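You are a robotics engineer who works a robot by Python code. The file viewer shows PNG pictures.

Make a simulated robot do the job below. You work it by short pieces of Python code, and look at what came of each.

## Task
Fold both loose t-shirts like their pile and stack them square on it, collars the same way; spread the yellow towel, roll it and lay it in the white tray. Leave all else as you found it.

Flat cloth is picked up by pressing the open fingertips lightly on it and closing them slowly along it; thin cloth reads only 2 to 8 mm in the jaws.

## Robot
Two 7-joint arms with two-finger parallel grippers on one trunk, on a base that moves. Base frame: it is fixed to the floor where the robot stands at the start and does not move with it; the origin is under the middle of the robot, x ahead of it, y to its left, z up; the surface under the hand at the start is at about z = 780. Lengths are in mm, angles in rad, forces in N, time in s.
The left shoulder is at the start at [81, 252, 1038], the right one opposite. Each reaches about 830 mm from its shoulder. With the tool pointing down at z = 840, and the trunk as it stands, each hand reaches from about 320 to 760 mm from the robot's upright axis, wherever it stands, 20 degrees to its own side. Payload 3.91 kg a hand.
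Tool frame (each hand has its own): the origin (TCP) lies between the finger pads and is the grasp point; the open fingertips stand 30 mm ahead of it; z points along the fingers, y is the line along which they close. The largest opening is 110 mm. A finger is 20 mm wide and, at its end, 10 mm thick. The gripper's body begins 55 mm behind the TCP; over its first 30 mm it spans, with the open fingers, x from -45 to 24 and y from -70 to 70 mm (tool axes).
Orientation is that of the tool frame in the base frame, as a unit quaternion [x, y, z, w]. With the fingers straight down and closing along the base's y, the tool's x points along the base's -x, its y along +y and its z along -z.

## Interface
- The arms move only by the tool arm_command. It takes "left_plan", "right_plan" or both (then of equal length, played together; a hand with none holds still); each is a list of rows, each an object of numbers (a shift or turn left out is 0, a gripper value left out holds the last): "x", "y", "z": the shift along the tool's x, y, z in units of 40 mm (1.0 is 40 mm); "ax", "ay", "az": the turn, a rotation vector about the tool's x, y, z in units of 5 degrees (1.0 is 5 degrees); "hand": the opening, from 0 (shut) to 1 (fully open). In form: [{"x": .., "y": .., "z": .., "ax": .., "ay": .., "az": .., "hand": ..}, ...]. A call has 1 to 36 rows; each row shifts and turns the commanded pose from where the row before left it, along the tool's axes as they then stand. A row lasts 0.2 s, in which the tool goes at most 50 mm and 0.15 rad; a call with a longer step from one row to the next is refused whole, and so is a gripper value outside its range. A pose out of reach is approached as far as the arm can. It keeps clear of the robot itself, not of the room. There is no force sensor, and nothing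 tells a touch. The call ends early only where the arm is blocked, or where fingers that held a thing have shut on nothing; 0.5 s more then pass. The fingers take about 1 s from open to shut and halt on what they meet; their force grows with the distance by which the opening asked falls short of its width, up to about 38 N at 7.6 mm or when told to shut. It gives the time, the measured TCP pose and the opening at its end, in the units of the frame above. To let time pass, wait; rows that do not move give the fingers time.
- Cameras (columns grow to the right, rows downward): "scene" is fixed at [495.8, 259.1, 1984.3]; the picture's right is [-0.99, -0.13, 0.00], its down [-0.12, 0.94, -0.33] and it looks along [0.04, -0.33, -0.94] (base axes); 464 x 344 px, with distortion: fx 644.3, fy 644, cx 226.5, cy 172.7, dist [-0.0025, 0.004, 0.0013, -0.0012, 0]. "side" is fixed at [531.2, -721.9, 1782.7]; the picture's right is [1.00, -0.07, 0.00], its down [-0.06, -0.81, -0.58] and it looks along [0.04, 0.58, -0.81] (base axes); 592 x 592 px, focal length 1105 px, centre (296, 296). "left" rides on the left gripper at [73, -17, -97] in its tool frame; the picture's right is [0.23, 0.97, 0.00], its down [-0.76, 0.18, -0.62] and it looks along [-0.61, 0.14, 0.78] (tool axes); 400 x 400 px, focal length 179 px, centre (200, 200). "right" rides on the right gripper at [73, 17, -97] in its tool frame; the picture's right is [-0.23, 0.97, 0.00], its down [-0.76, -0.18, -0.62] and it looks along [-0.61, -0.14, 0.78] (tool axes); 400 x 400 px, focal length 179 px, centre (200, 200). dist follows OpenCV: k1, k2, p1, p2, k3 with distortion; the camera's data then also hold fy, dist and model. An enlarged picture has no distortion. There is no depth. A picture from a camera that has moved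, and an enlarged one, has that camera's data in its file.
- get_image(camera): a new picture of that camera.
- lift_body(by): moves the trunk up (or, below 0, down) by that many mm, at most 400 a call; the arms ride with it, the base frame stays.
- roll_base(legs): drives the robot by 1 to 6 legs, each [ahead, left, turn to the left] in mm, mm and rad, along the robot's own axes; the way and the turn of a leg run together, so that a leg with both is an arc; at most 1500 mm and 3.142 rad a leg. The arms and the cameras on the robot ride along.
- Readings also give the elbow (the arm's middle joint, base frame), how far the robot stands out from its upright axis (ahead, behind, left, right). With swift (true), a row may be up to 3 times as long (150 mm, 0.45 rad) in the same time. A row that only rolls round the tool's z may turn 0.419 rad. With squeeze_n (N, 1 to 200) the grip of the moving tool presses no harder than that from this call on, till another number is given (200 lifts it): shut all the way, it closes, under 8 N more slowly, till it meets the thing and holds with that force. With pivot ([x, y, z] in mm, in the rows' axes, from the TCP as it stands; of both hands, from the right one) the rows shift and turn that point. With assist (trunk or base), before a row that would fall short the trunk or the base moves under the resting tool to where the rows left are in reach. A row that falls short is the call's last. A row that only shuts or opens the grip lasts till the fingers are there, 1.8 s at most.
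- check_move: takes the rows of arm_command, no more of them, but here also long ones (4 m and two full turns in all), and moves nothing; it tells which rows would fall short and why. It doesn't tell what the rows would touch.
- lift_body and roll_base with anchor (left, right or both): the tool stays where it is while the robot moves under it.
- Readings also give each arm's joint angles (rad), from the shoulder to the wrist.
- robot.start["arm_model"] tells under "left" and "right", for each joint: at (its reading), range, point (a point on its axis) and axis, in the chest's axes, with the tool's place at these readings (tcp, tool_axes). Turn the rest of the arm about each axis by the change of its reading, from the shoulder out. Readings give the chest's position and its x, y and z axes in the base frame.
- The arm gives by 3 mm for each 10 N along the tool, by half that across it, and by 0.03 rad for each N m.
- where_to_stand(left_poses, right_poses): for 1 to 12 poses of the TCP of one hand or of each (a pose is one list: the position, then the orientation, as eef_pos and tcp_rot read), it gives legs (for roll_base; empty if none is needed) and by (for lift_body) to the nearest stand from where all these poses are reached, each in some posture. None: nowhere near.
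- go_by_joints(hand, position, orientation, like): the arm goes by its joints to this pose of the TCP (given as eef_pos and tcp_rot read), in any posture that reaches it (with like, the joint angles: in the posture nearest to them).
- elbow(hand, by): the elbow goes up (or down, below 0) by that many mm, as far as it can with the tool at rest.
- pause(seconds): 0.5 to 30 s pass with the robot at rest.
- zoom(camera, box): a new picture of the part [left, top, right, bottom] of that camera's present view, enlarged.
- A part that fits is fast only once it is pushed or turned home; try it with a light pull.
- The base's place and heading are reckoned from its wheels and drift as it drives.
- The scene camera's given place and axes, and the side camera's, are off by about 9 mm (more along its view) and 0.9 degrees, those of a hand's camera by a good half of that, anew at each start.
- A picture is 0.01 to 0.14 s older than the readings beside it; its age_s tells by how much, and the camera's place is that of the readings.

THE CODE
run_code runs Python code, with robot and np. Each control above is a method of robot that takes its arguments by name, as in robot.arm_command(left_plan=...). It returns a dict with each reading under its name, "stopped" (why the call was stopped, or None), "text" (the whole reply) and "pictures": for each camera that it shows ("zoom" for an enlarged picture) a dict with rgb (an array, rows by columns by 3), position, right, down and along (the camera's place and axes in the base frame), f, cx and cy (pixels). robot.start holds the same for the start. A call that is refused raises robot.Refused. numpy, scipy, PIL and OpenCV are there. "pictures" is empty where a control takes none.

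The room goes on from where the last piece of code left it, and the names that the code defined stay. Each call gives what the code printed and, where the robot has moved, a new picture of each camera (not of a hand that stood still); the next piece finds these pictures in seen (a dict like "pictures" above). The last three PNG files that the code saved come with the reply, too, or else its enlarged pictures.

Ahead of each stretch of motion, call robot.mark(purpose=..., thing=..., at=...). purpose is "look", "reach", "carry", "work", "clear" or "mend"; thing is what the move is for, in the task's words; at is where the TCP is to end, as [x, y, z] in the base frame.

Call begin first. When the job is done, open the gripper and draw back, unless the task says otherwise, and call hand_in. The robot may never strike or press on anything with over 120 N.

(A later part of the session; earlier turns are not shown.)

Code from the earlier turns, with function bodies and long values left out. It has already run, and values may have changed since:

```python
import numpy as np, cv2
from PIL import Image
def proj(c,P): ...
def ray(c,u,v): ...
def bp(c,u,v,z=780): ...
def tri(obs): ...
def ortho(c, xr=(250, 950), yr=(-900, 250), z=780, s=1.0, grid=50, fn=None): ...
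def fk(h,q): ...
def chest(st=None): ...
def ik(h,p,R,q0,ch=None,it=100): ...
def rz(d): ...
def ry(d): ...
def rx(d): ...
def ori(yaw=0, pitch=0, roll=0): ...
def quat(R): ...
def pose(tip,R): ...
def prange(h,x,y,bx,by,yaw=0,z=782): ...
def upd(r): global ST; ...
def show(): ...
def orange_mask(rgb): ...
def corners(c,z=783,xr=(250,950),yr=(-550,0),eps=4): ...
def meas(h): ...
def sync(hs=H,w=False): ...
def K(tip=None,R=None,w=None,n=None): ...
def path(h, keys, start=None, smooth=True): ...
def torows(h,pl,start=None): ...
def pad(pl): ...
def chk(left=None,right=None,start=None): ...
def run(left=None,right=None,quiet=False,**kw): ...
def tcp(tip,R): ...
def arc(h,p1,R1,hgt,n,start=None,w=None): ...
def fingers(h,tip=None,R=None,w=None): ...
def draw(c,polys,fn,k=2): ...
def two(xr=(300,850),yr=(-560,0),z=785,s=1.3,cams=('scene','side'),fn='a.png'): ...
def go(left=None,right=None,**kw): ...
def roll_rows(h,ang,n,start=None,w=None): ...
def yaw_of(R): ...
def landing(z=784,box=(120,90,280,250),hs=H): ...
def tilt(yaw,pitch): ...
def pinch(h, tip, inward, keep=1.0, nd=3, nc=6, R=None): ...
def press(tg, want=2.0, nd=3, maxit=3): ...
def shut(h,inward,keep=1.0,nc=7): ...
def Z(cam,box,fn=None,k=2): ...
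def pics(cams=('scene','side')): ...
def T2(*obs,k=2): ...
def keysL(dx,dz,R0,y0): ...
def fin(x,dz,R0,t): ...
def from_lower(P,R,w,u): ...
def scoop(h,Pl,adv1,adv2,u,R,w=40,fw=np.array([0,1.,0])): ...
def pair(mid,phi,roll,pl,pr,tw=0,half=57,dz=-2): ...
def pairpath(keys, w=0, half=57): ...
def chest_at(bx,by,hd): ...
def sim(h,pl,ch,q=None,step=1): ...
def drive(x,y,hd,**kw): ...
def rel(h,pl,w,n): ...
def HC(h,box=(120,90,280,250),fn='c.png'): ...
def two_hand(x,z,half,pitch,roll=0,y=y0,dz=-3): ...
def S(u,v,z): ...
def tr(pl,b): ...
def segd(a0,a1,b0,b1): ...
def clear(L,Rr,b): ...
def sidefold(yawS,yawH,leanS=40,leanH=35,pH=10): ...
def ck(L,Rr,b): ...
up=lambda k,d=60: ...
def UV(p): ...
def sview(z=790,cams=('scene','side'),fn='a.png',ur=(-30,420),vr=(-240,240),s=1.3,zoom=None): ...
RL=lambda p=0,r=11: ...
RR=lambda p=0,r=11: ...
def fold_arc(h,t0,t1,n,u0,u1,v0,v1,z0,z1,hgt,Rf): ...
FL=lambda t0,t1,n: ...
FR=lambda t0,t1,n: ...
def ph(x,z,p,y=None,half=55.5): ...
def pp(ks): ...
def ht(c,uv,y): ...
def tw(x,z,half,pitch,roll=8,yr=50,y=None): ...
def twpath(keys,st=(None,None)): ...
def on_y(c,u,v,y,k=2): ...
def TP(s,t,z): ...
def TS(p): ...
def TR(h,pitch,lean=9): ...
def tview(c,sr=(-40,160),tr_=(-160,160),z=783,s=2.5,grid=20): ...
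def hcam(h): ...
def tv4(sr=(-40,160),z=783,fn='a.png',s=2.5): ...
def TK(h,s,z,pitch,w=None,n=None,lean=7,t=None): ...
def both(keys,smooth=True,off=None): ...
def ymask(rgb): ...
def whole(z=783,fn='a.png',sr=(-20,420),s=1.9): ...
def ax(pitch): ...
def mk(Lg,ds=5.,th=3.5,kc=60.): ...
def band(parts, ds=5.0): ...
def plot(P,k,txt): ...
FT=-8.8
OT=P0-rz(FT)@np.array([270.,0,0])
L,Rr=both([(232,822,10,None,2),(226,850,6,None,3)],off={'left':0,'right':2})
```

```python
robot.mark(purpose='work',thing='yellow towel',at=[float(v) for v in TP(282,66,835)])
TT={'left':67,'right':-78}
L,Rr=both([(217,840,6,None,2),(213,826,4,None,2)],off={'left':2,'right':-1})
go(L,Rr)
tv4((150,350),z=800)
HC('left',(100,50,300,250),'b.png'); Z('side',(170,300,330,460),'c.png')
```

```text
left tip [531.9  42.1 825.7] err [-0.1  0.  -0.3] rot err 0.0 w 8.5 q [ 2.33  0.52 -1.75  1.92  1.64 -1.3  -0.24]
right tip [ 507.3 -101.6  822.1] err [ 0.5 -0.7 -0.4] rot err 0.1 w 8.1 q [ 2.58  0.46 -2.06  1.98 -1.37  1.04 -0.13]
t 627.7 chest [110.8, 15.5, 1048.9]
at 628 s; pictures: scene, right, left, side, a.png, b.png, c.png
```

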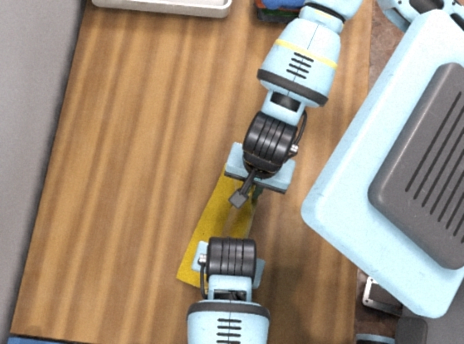

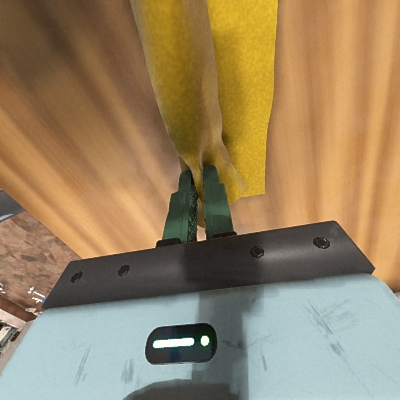

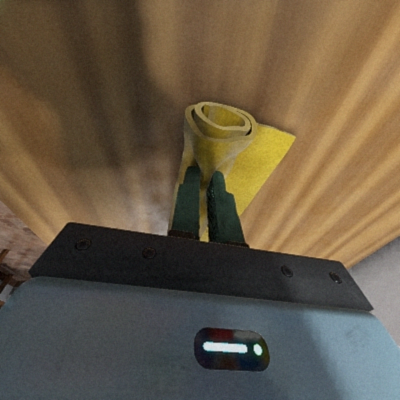

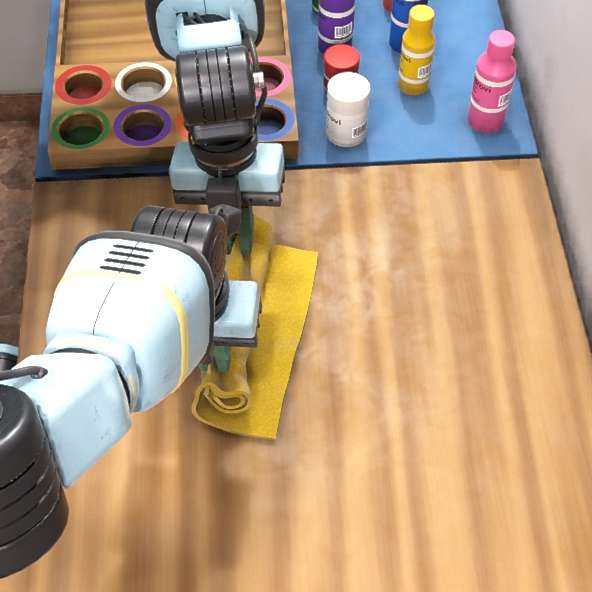

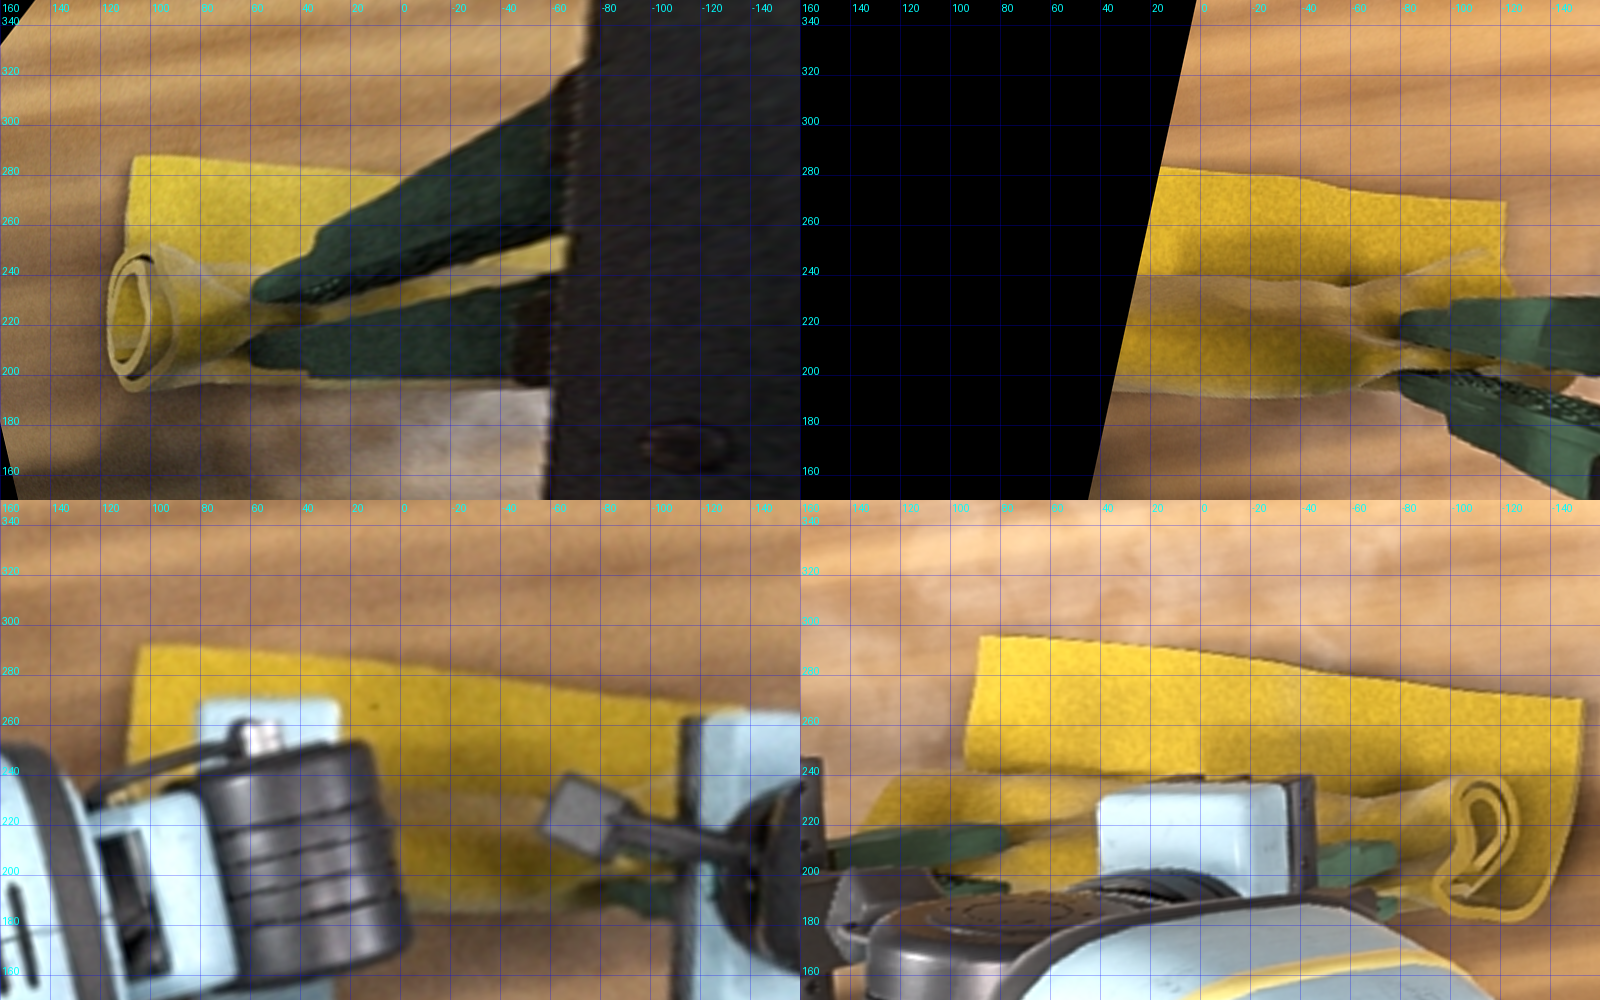

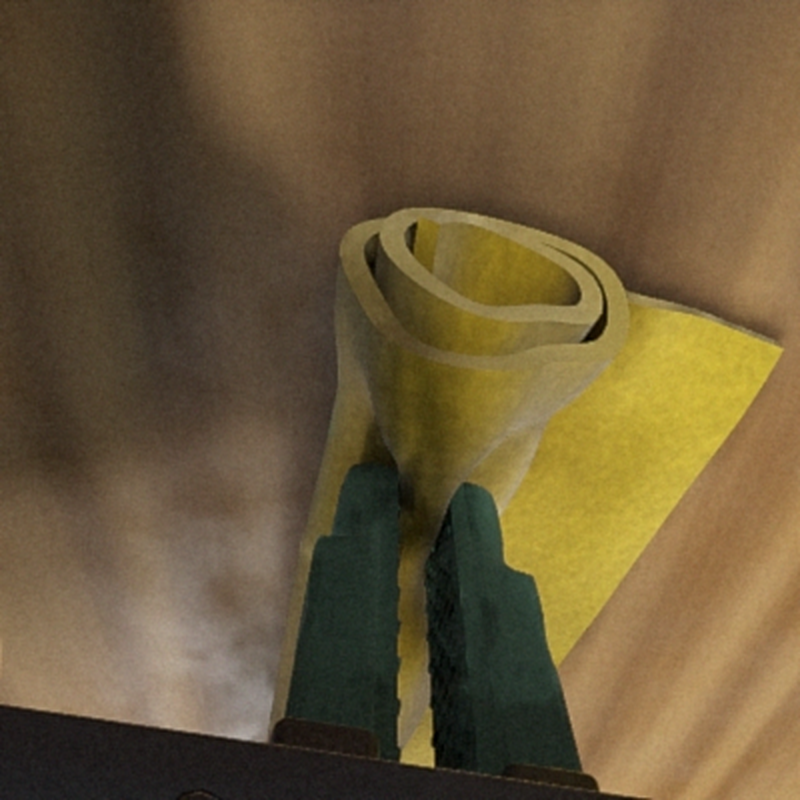

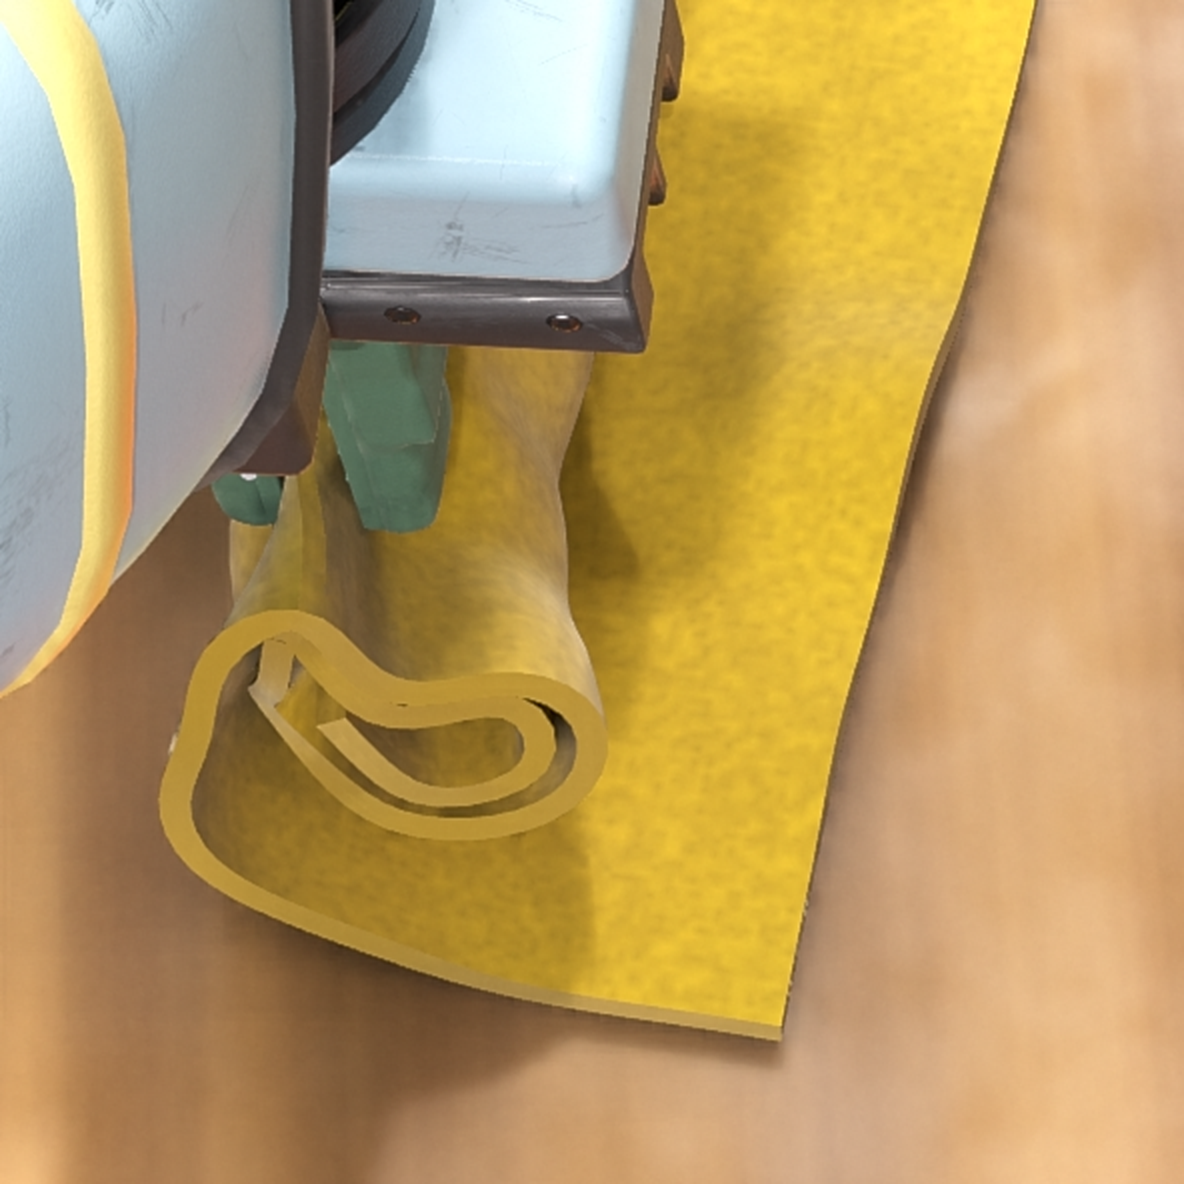

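```python
def both2(keys,smooth=True):
    # keys: (s,z,pitch,w,n,ds,dt): left is ds ahead, right ds behind, both shifted by dt
    return [path(h,[TK(h,s+(ds if h=='left' else -ds),z,p,w,n,t=TT[h]+dt) for (s,z,p,w,n,ds,dt) in keys],smooth=smooth) for h in ('left','right')]
L,Rr=both2([(238,826,-10,None,3,3,-2),(262,820,-25,None,3,4,-4),(282,807,-36,None,3,5,-6)])
go(L,Rr)
TT={'left':61,'right':-84}
tv4((170,370),z=800)
HC('left',(100,50,300,250),'b.png'); Z('side',(190,300,350,460),'c.png')
```

```text
left tip [602.3  25.6 807. ] err [ 0.1  0.5 -0. ] rot err 0.5 w 7.8 q [ 2.11  0.03 -1.69  0.64  2.08 -1.91 -0.92]
right tip [ 570.1 -117.   803.5] err [-0.  -0.3  0. ] rot err 0.2 w 7.8 q [ 2.22  0.2  -1.92  0.94 -0.8   1.71 -0.8 ]
t 630.1 chest [110.8, 15.6, 1048.9]
at 630 s; pictures: scene, right, left, side, a.png, b.png, c.png
```

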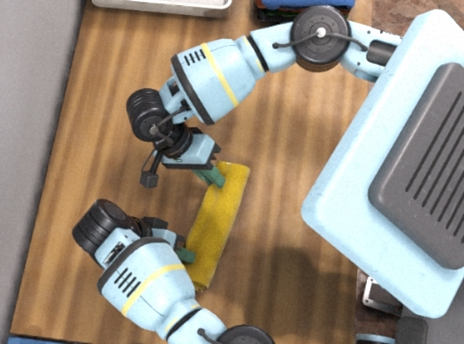

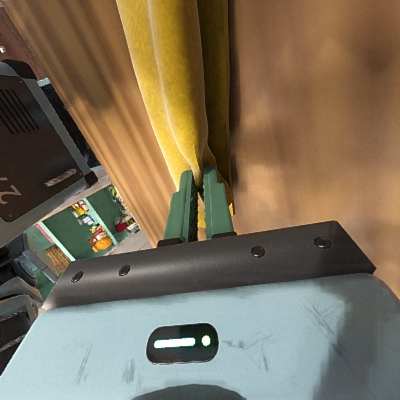

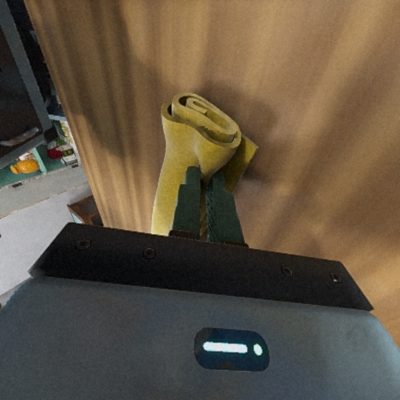

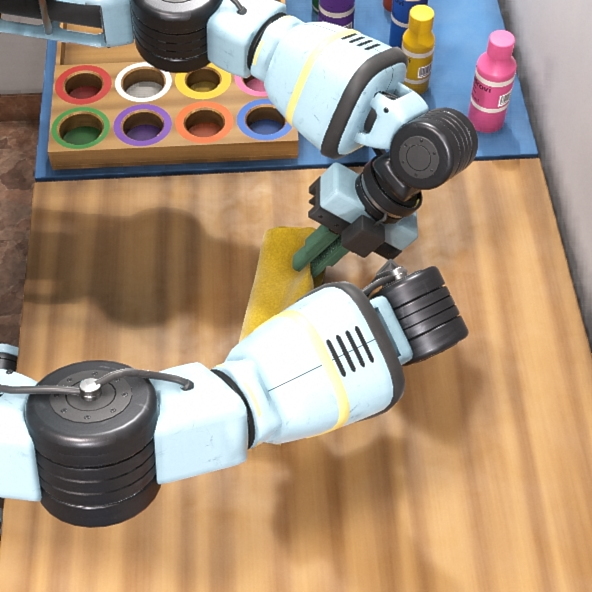

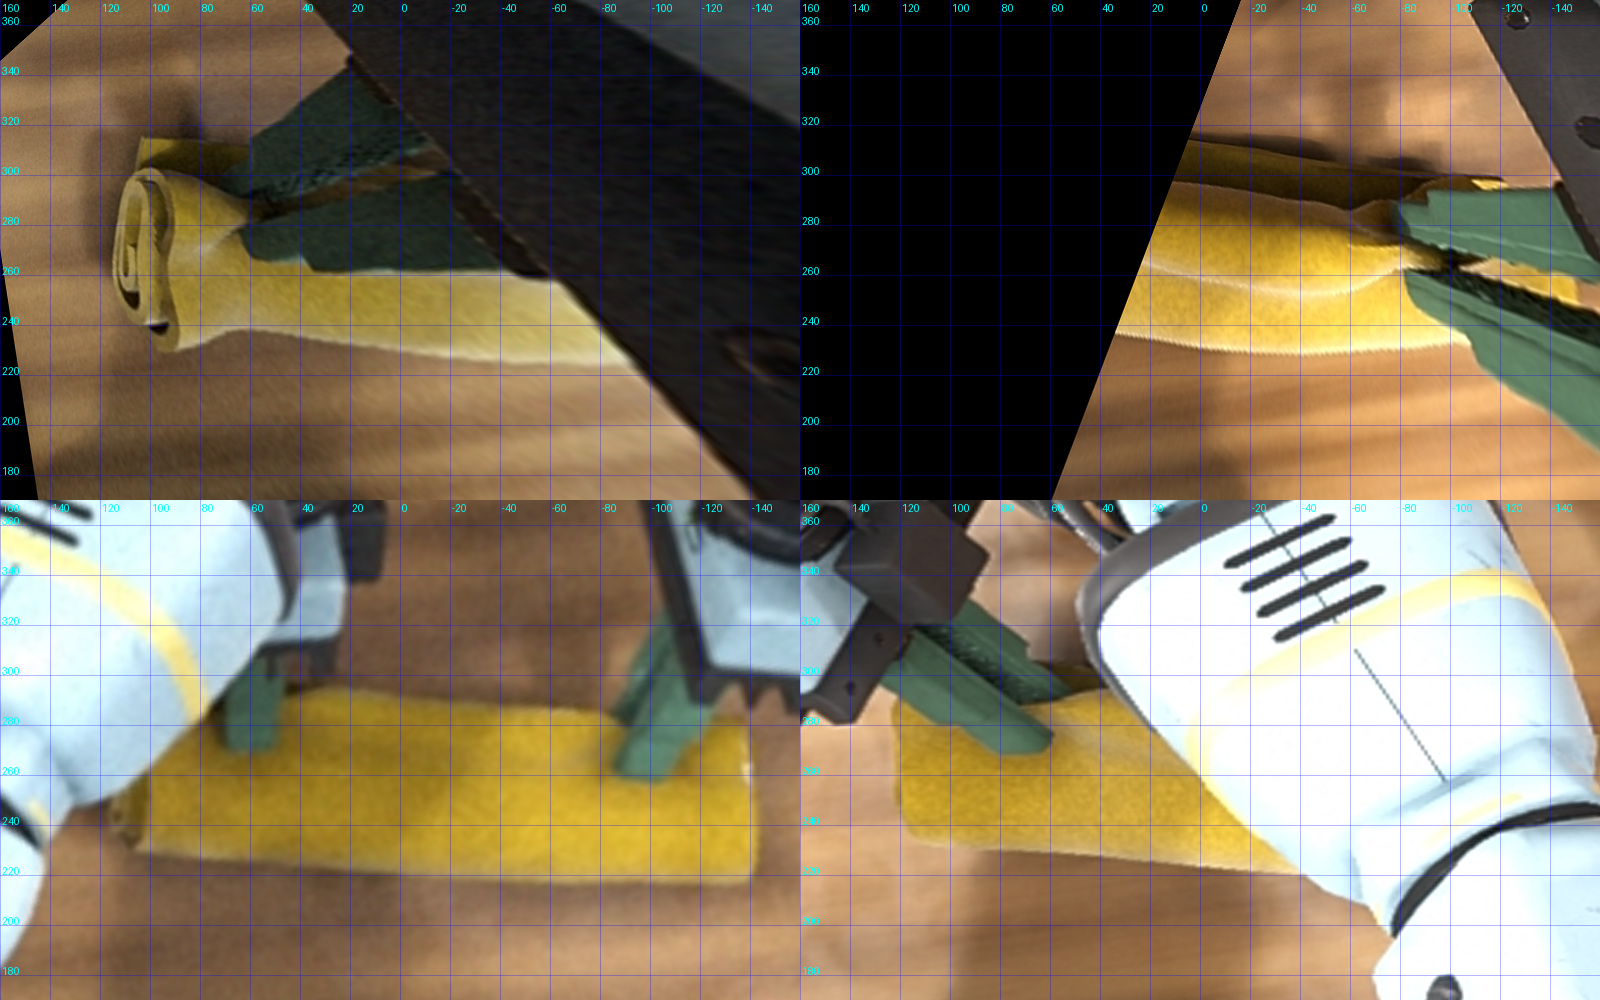

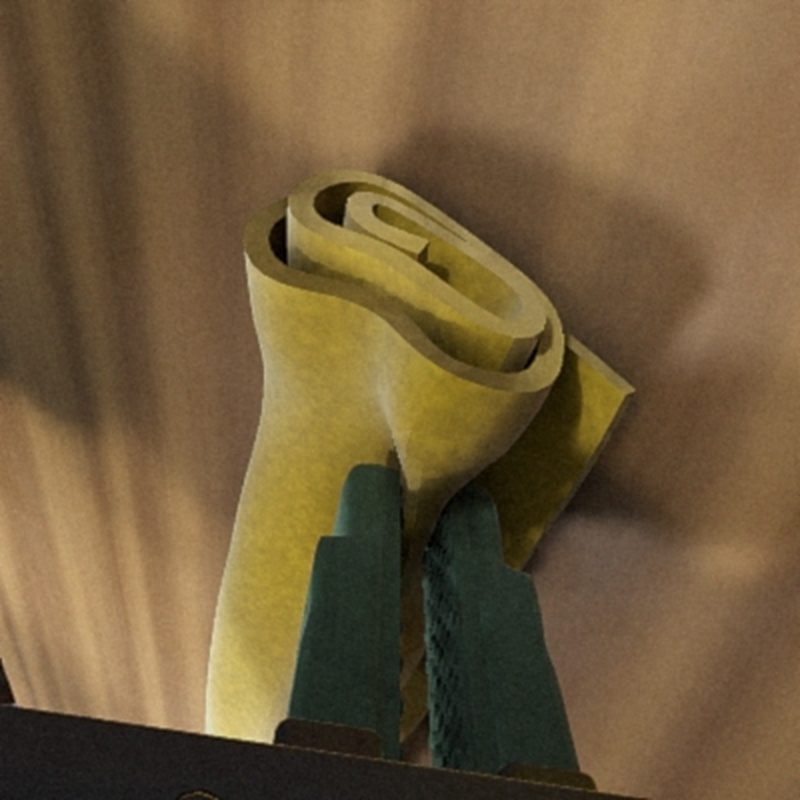

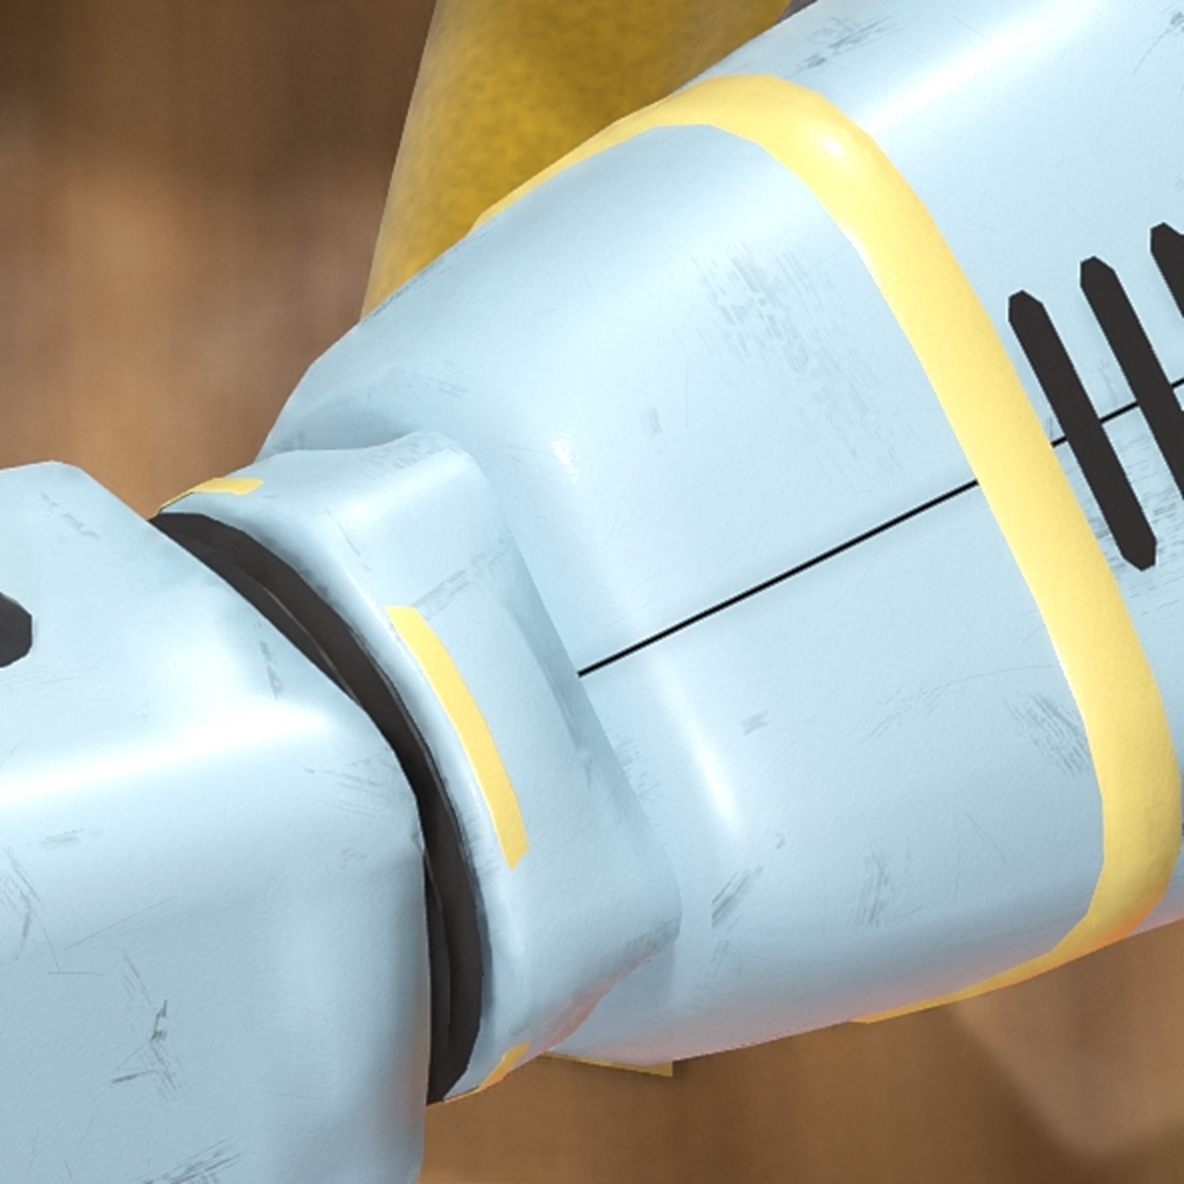

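```python
robot.mark(purpose='reach',thing='yellow towel',at=[float(v) for v in TP(250,61,828)])
L,Rr=both2([(275,812,-36,26,3,5,0),(284,838,-28,34,2,5,0),(268,854,-10,46,3,5,0),(250,846,10,54,3,5,0)])
go(L,Rr)
tv4((170,370),z=800)
HC('left',(100,50,300,250),'b.png'); Z('side',(190,300,350,460),'c.png')
```

```text
left tip [571.5  31.1 845.3] err [ 0.9  1.1 -0.7] rot err 0.2 w 54.0 q [ 2.38  0.48 -1.77  1.84  1.6  -1.26 -0.27]
right tip [ 539.  -112.7  842.6] err [ 0.5 -0.9  0.1] rot err 0.5 w 54.8 q [ 2.63  0.48 -2.07  1.96 -1.44  1.04 -0.13]
t 632.9 chest [111.4, 15.5, 1048.3]
at 633 s; pictures: scene, right, left, side, a.png, b.png, c.png
```

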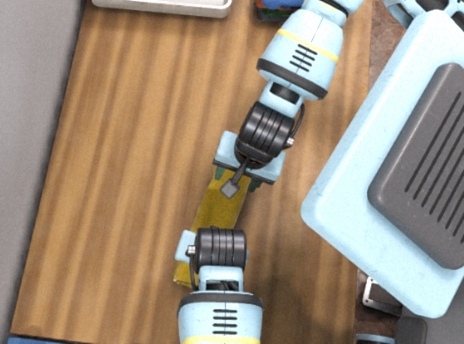

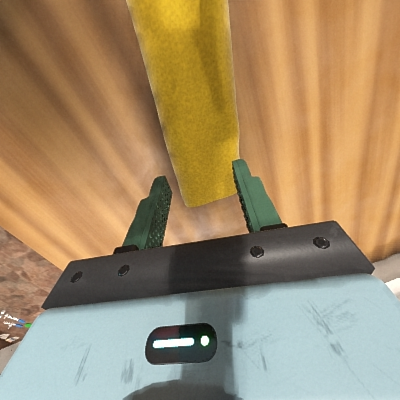

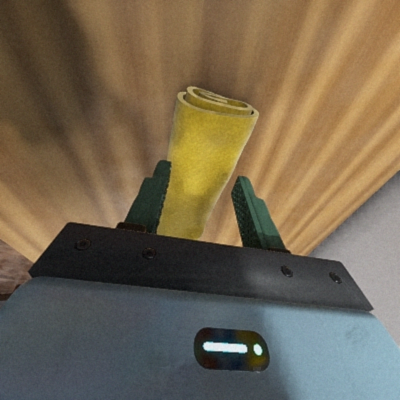

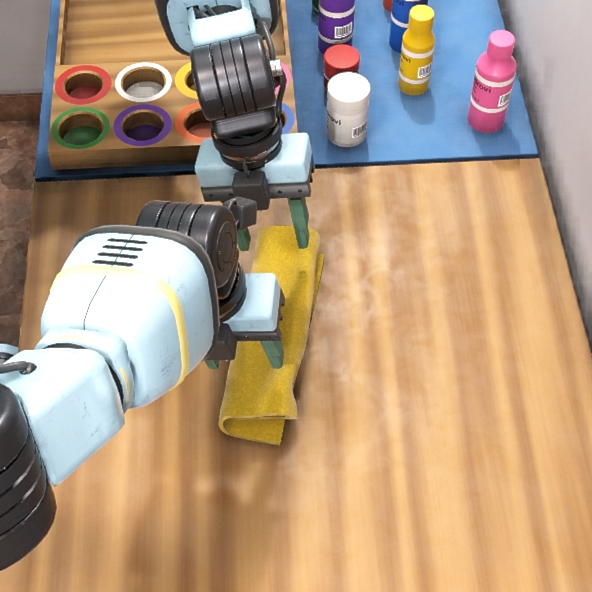

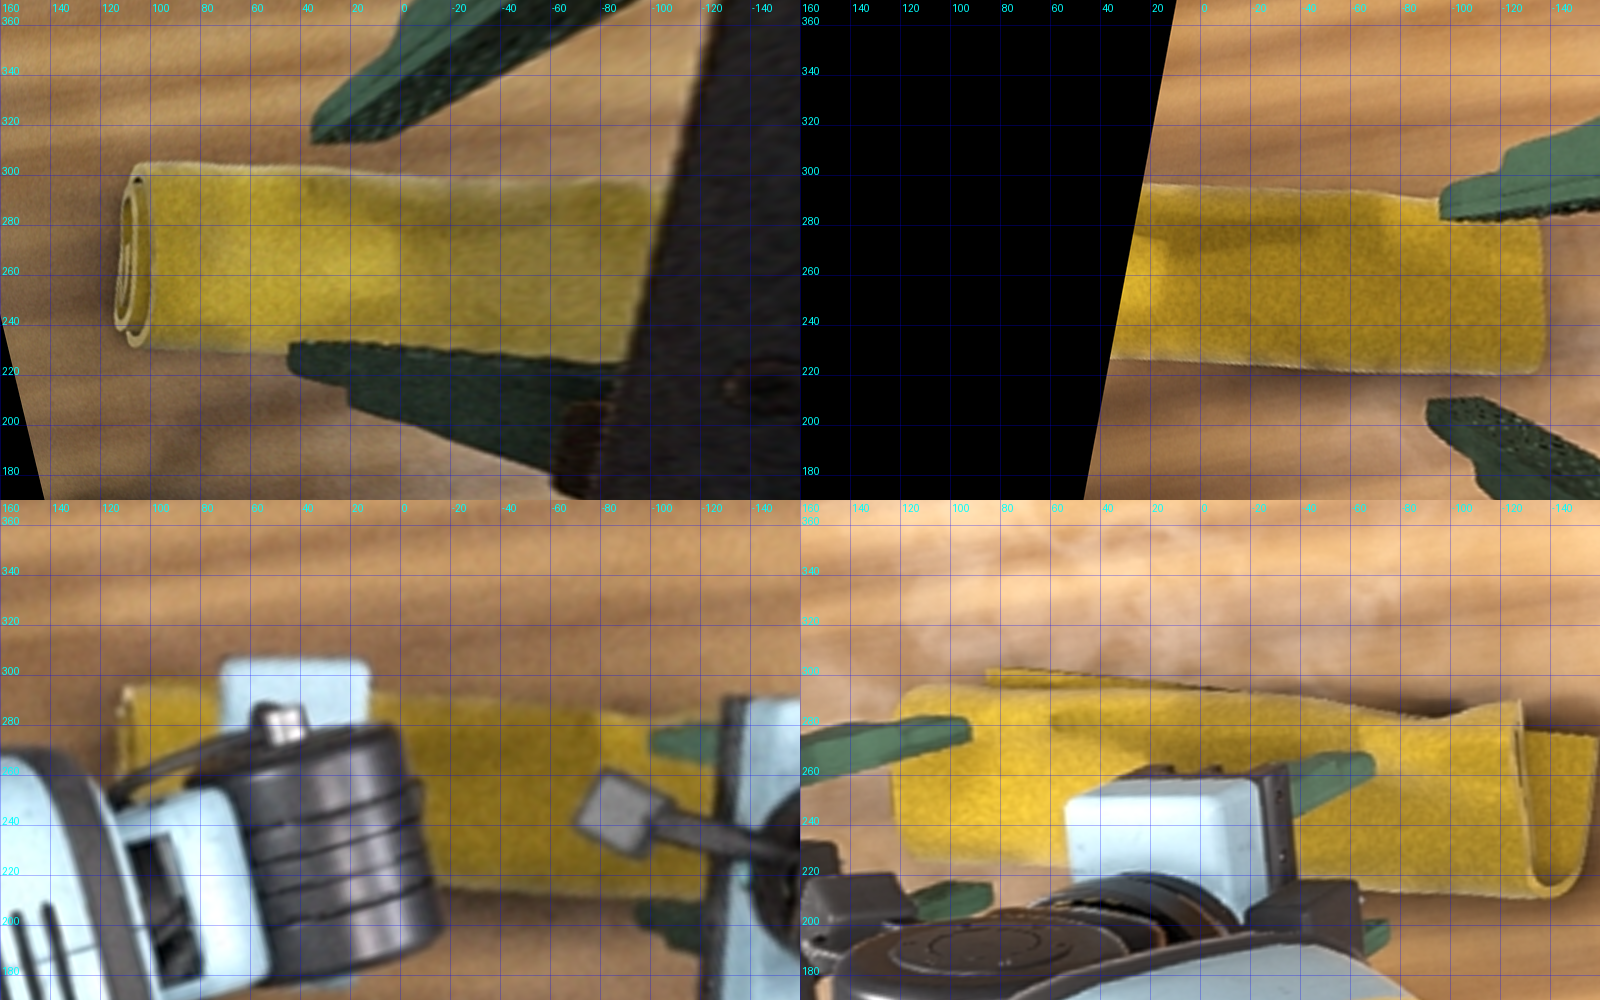

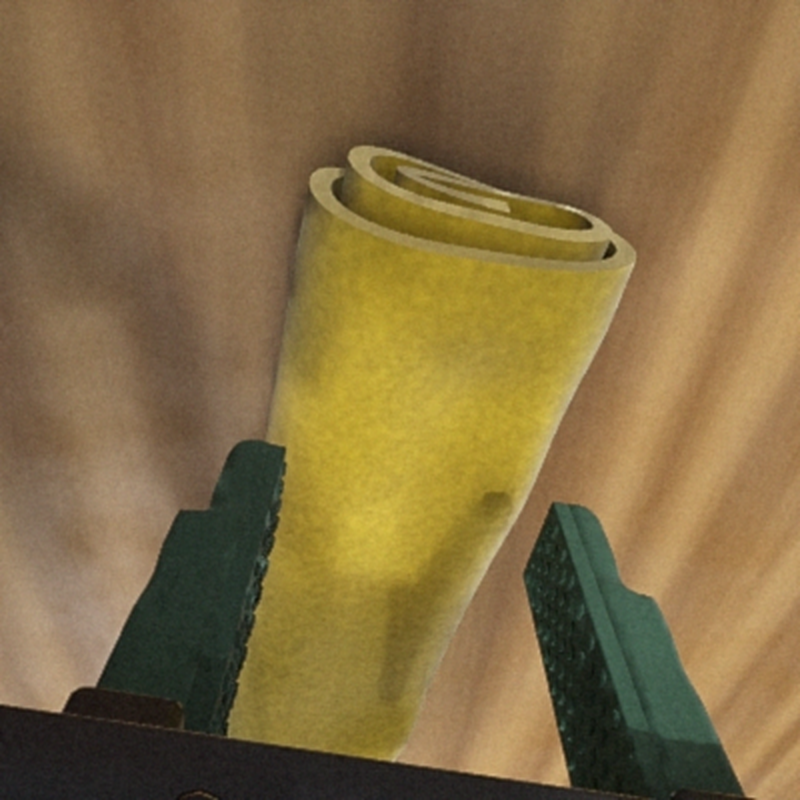

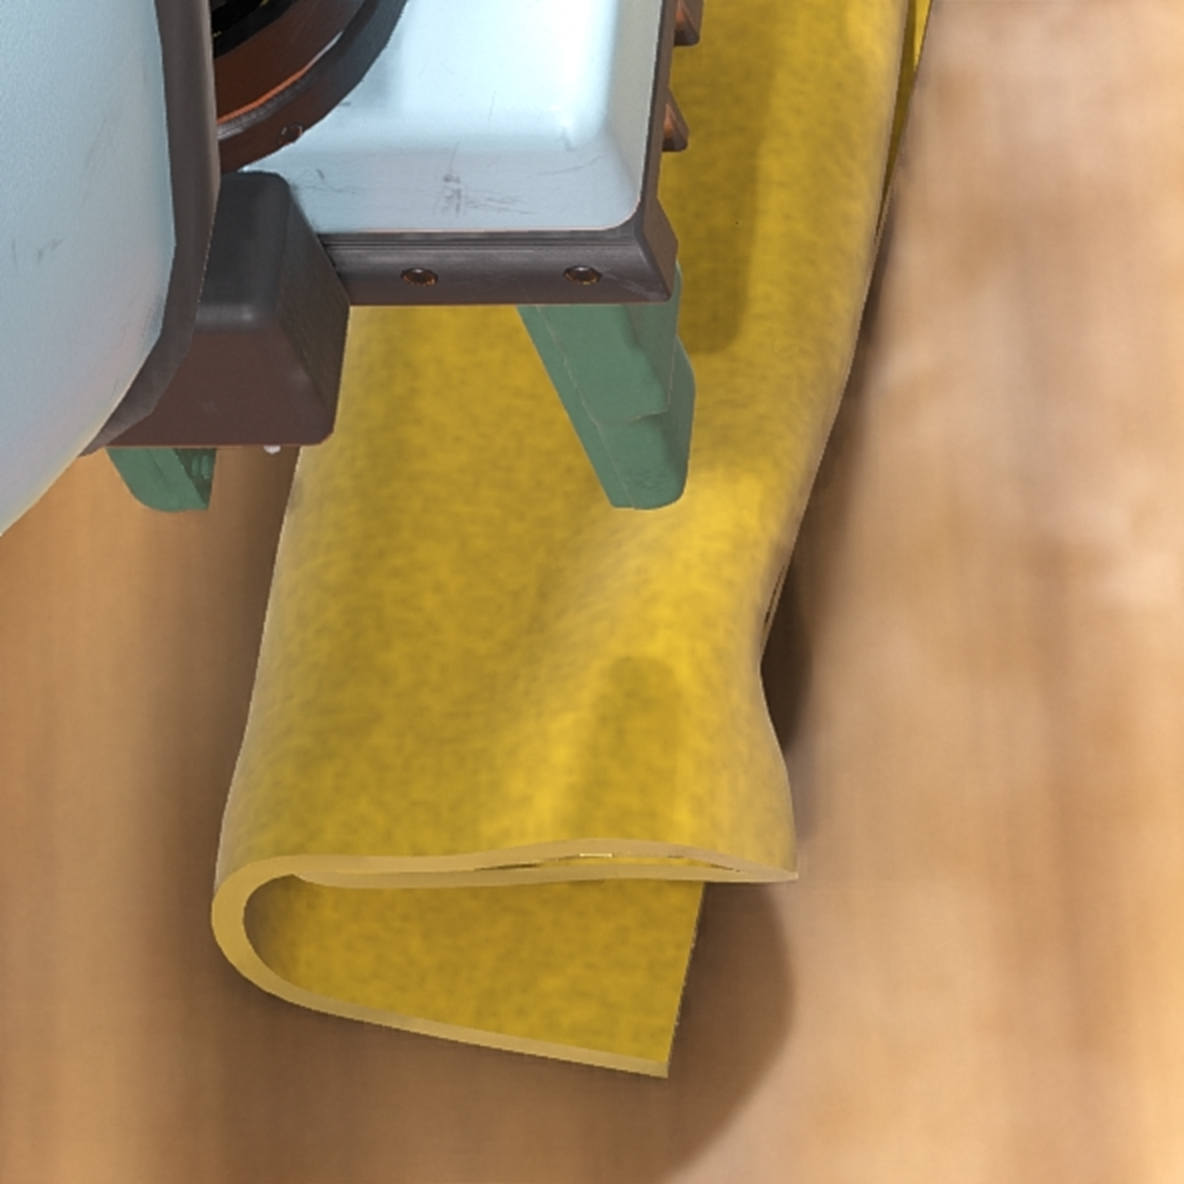

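```python
def proj(c,p):
    d=np.array(p,float)-np.array(c['position']); z=d@np.array(c['along'])
    return (c['cx']+c['f']*(d@np.array(c['right']))/z, c['cy']+c['f']*(d@np.array(c['down']))/z, z)
cands={}
for k,v in list(globals().items()):
    if isinstance(v,dict):
        if 'rgb' in v: cands[k]=v
        else:
            for k2,v2 in v.items():
                if isinstance(v2,dict) and 'rgb' in v2: cands[f'{k}.{k2}']=v2
                elif isinstance(v2,dict):
                    for k3,v3 in v2.items():
                        if isinstance(v3,dict) and 'rgb' in v3: cands[f'{k}.{k2}.{k3}']=v3
for k,c in cands.items():
    try:
        u,v,z=proj(c,(727,-584,810)); hh,ww=c['rgb'].shape[:2]
        if z>0 and 0<u<ww and 0<v<hh: print(k,np.round(c['position']),c['rgb'].shape,round(u),round(v))
    except Exception as e: pass
Z('scene',(80,0,250,60),'a.png')
```

```text
Traceback (most recent call last):
  File "code231", line 9, in <module>
    for k2,v2 in v.items():
                 ~~~~~~~^^
RuntimeError: dictionary changed size during iteration
at 633 s; pictures: none, as the robot has not moved
```

```python
def findpics():
    out={}
    for k,v in list(globals().items()):
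        if isinstance(v,dict) and k!='cands':
            if 'rgb' in v: out[k]=v
            else:
                for k2,v2 in list(v.items()):
                    if isinstance(v2,dict) and 'rgb' in v2: out[f'{k}.{k2}']=v2
                    elif isinstance(v2,dict):
                        for k3,v3 in list(v2.items()):
                            if isinstance(v3,dict) and 'rgb' in v3: out[f'{k}.{k2}.{k3}']=v3
    return out
cands=findpics()
for k,c in cands.items():
    try:
        u,v,z=proj(c,(727,-584,810)); hh,ww=c['rgb'].shape[:2]
        if z>0 and 0<u<ww and 0<v<hh: print(k,np.round(c['position']),c['rgb'].shape,round(u),round(v))
    except Exception as e: pass
Z('scene',(80,0,250,60),'a.png')
```

```text
seen.right [540. -55. 979.] (400, 400, 3) 355 315
seen.left [547. 124. 958.] (400, 400, 3) 228 302
s.pictures.right [ 305. -192. 1106.] (400, 400, 3) 105 270
v.seen.right [540. -55. 979.] (400, 400, 3) 355 315
v.seen.left [547. 124. 958.] (400, 400, 3) 228 302
v.s.pictures.right [ 305. -192. 1106.] (400, 400, 3) 105 270
v.ST.pictures.right [ 305. -192. 1106.] (400, 400, 3) 105 270
v.P1.right [ 307. -490. 1106.] (400, 400, 3) 201 256
v.P.left [ 340. -413. 1184.] (400, 400, 3) 320 146
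v.P.right [ 374. -573. 1210.] (400, 400, 3) 358 69
v.b0 [ 477. -308. 1008.] (400, 400, 3) 278 270
v.tl [ 375. -432. 1118.] (400, 400, 3) 219 206
v.c3 [ 437.  -71. 1184.] (400, 400, 3) 263 215
v.Pl [ 375. -432. 1118.] (400, 400, 3) 326 149
v.Pr [ 410. -593. 1146.] (400, 400, 3) 372 52
v.tr_ [ 410. -593. 1146.] (400, 400, 3) 329 144
v.pl_ [ 654.  176. 1252.] (400, 400, 3) 72 252
ST.pictures.right [ 305. -192. 1106.] (400, 400, 3) 105 270
P1.right [ 307. -490. 1106.] (400, 400, 3) 201 256
P.left [ 340. -413. 1184.] (400, 400, 3) 320 146
P.right [ 374. -573. 1210.] (400, 400, 3) 358 69
b0 [ 477. -308. 1008.] (400, 400, 3) 278 270
tl [ 375. -432. 1118.] (400, 400, 3) 219 206
c3 [ 437.  -71. 1184.] (400, 400, 3) 263 215
Pl [ 375. -432. 1118.] (400, 400, 3) 326 149
Pr [ 410. -593. 1146.] (400, 400, 3) 372 52
tr_ [ 410. -593. 1146.] (400, 400, 3) 329 144
pl_ [ 654.  176. 1252.] (400, 400, 3) 72 252
at 633 s; pictures: a.png
```

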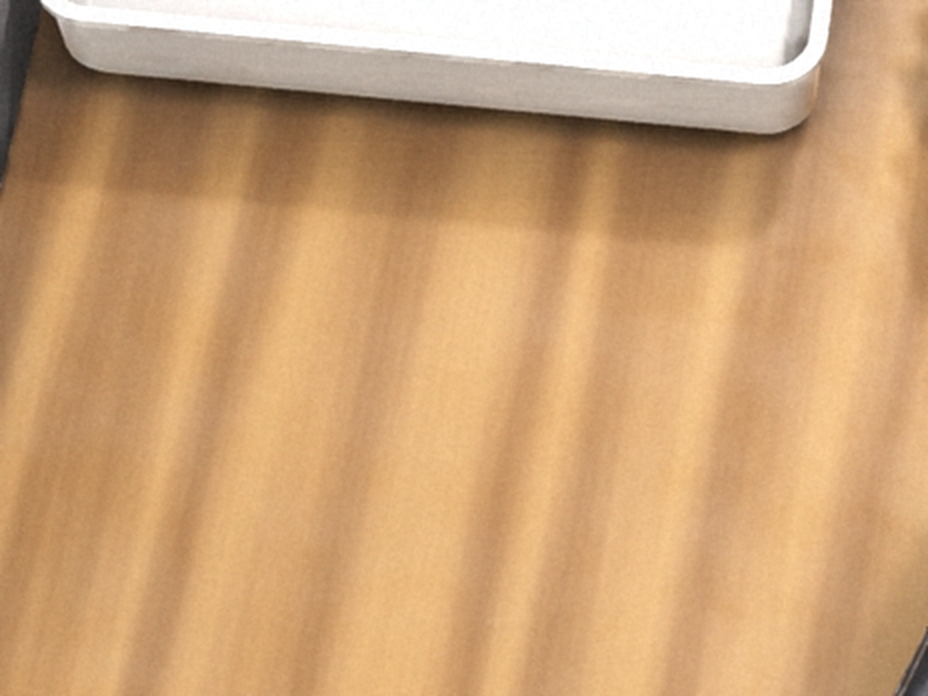

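```python
ims=[Image.fromarray(np.array(cands[k]['rgb']).astype('uint8')).resize((600,600),Image.LANCZOS) for k in ('P1.right','P.left','P.right','tl','tr_','b0')]
W=Image.new('RGB',(1800,1200))
for i,im in enumerate(ims): W.paste(im,((i%3)*600,(i//3)*600))
W.save('a.png')
```

```text
at 633 s; pictures: a.png
```

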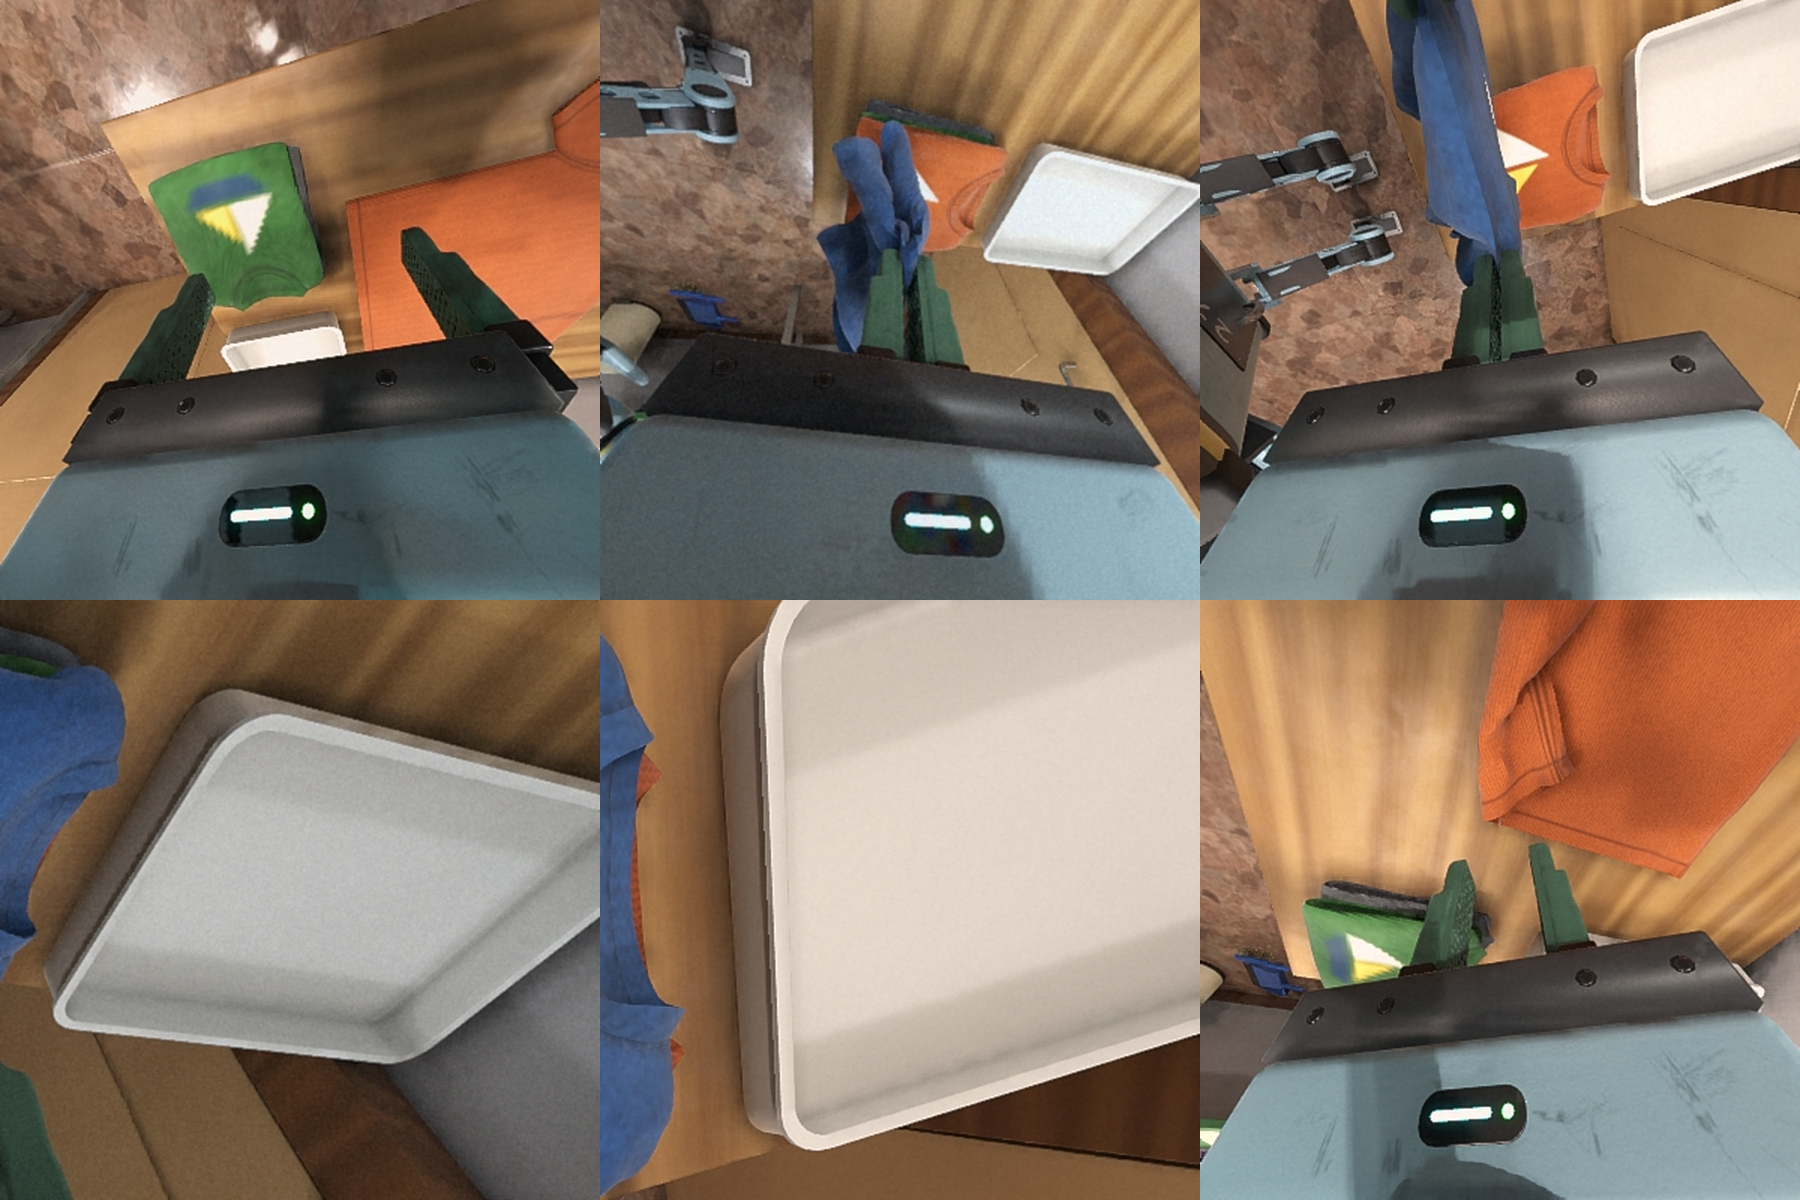

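```python
def proj(c,P):
    d=np.asarray(P,float)-np.array(c['position']); z=d@np.array(c['along'])
    with np.errstate(all='ignore'):
        x=d@np.array(c['right'])/z; y=d@np.array(c['down'])/z
    if c.get('dist') is not None:
        k1,k2,p1,p2,k3=c['dist']; r2=x*x+y*y; g=1+k1*r2+k2*r2**2+k3*r2**3
        x,y=x*g+2*p1*x*y+p2*(r2+2*x*x), y*g+p1*(r2+2*y*y)+2*p2*x*y
    return np.stack([c['cx']+c['f']*x,c['cy']+c.get('fy',c['f'])*y],-1),z
sc=pics(['scene'])['scene']
print(proj(sc,bp(sc,20,30,800)))
zs_=Z('scene',(80,0,250,60))
ims=[ortho(c,(540,920),(-720,-440),z=z,s=1.6,grid=20) for z in (838,783) for c in (cands['tl'],cands['tr_'],cands['P.left'],zs_)]
w,hh=ims[0].size; W=Image.new('RGB',(4*w,2*hh))
for i,im in enumerate(ims): W.paste(im,((i%4)*w,(i//4)*hh))
W.save('a.png')
```

```text
(array([20.  , 29.99]), np.float64(1359.4257749264339))
at 633 s; pictures: a.png
```

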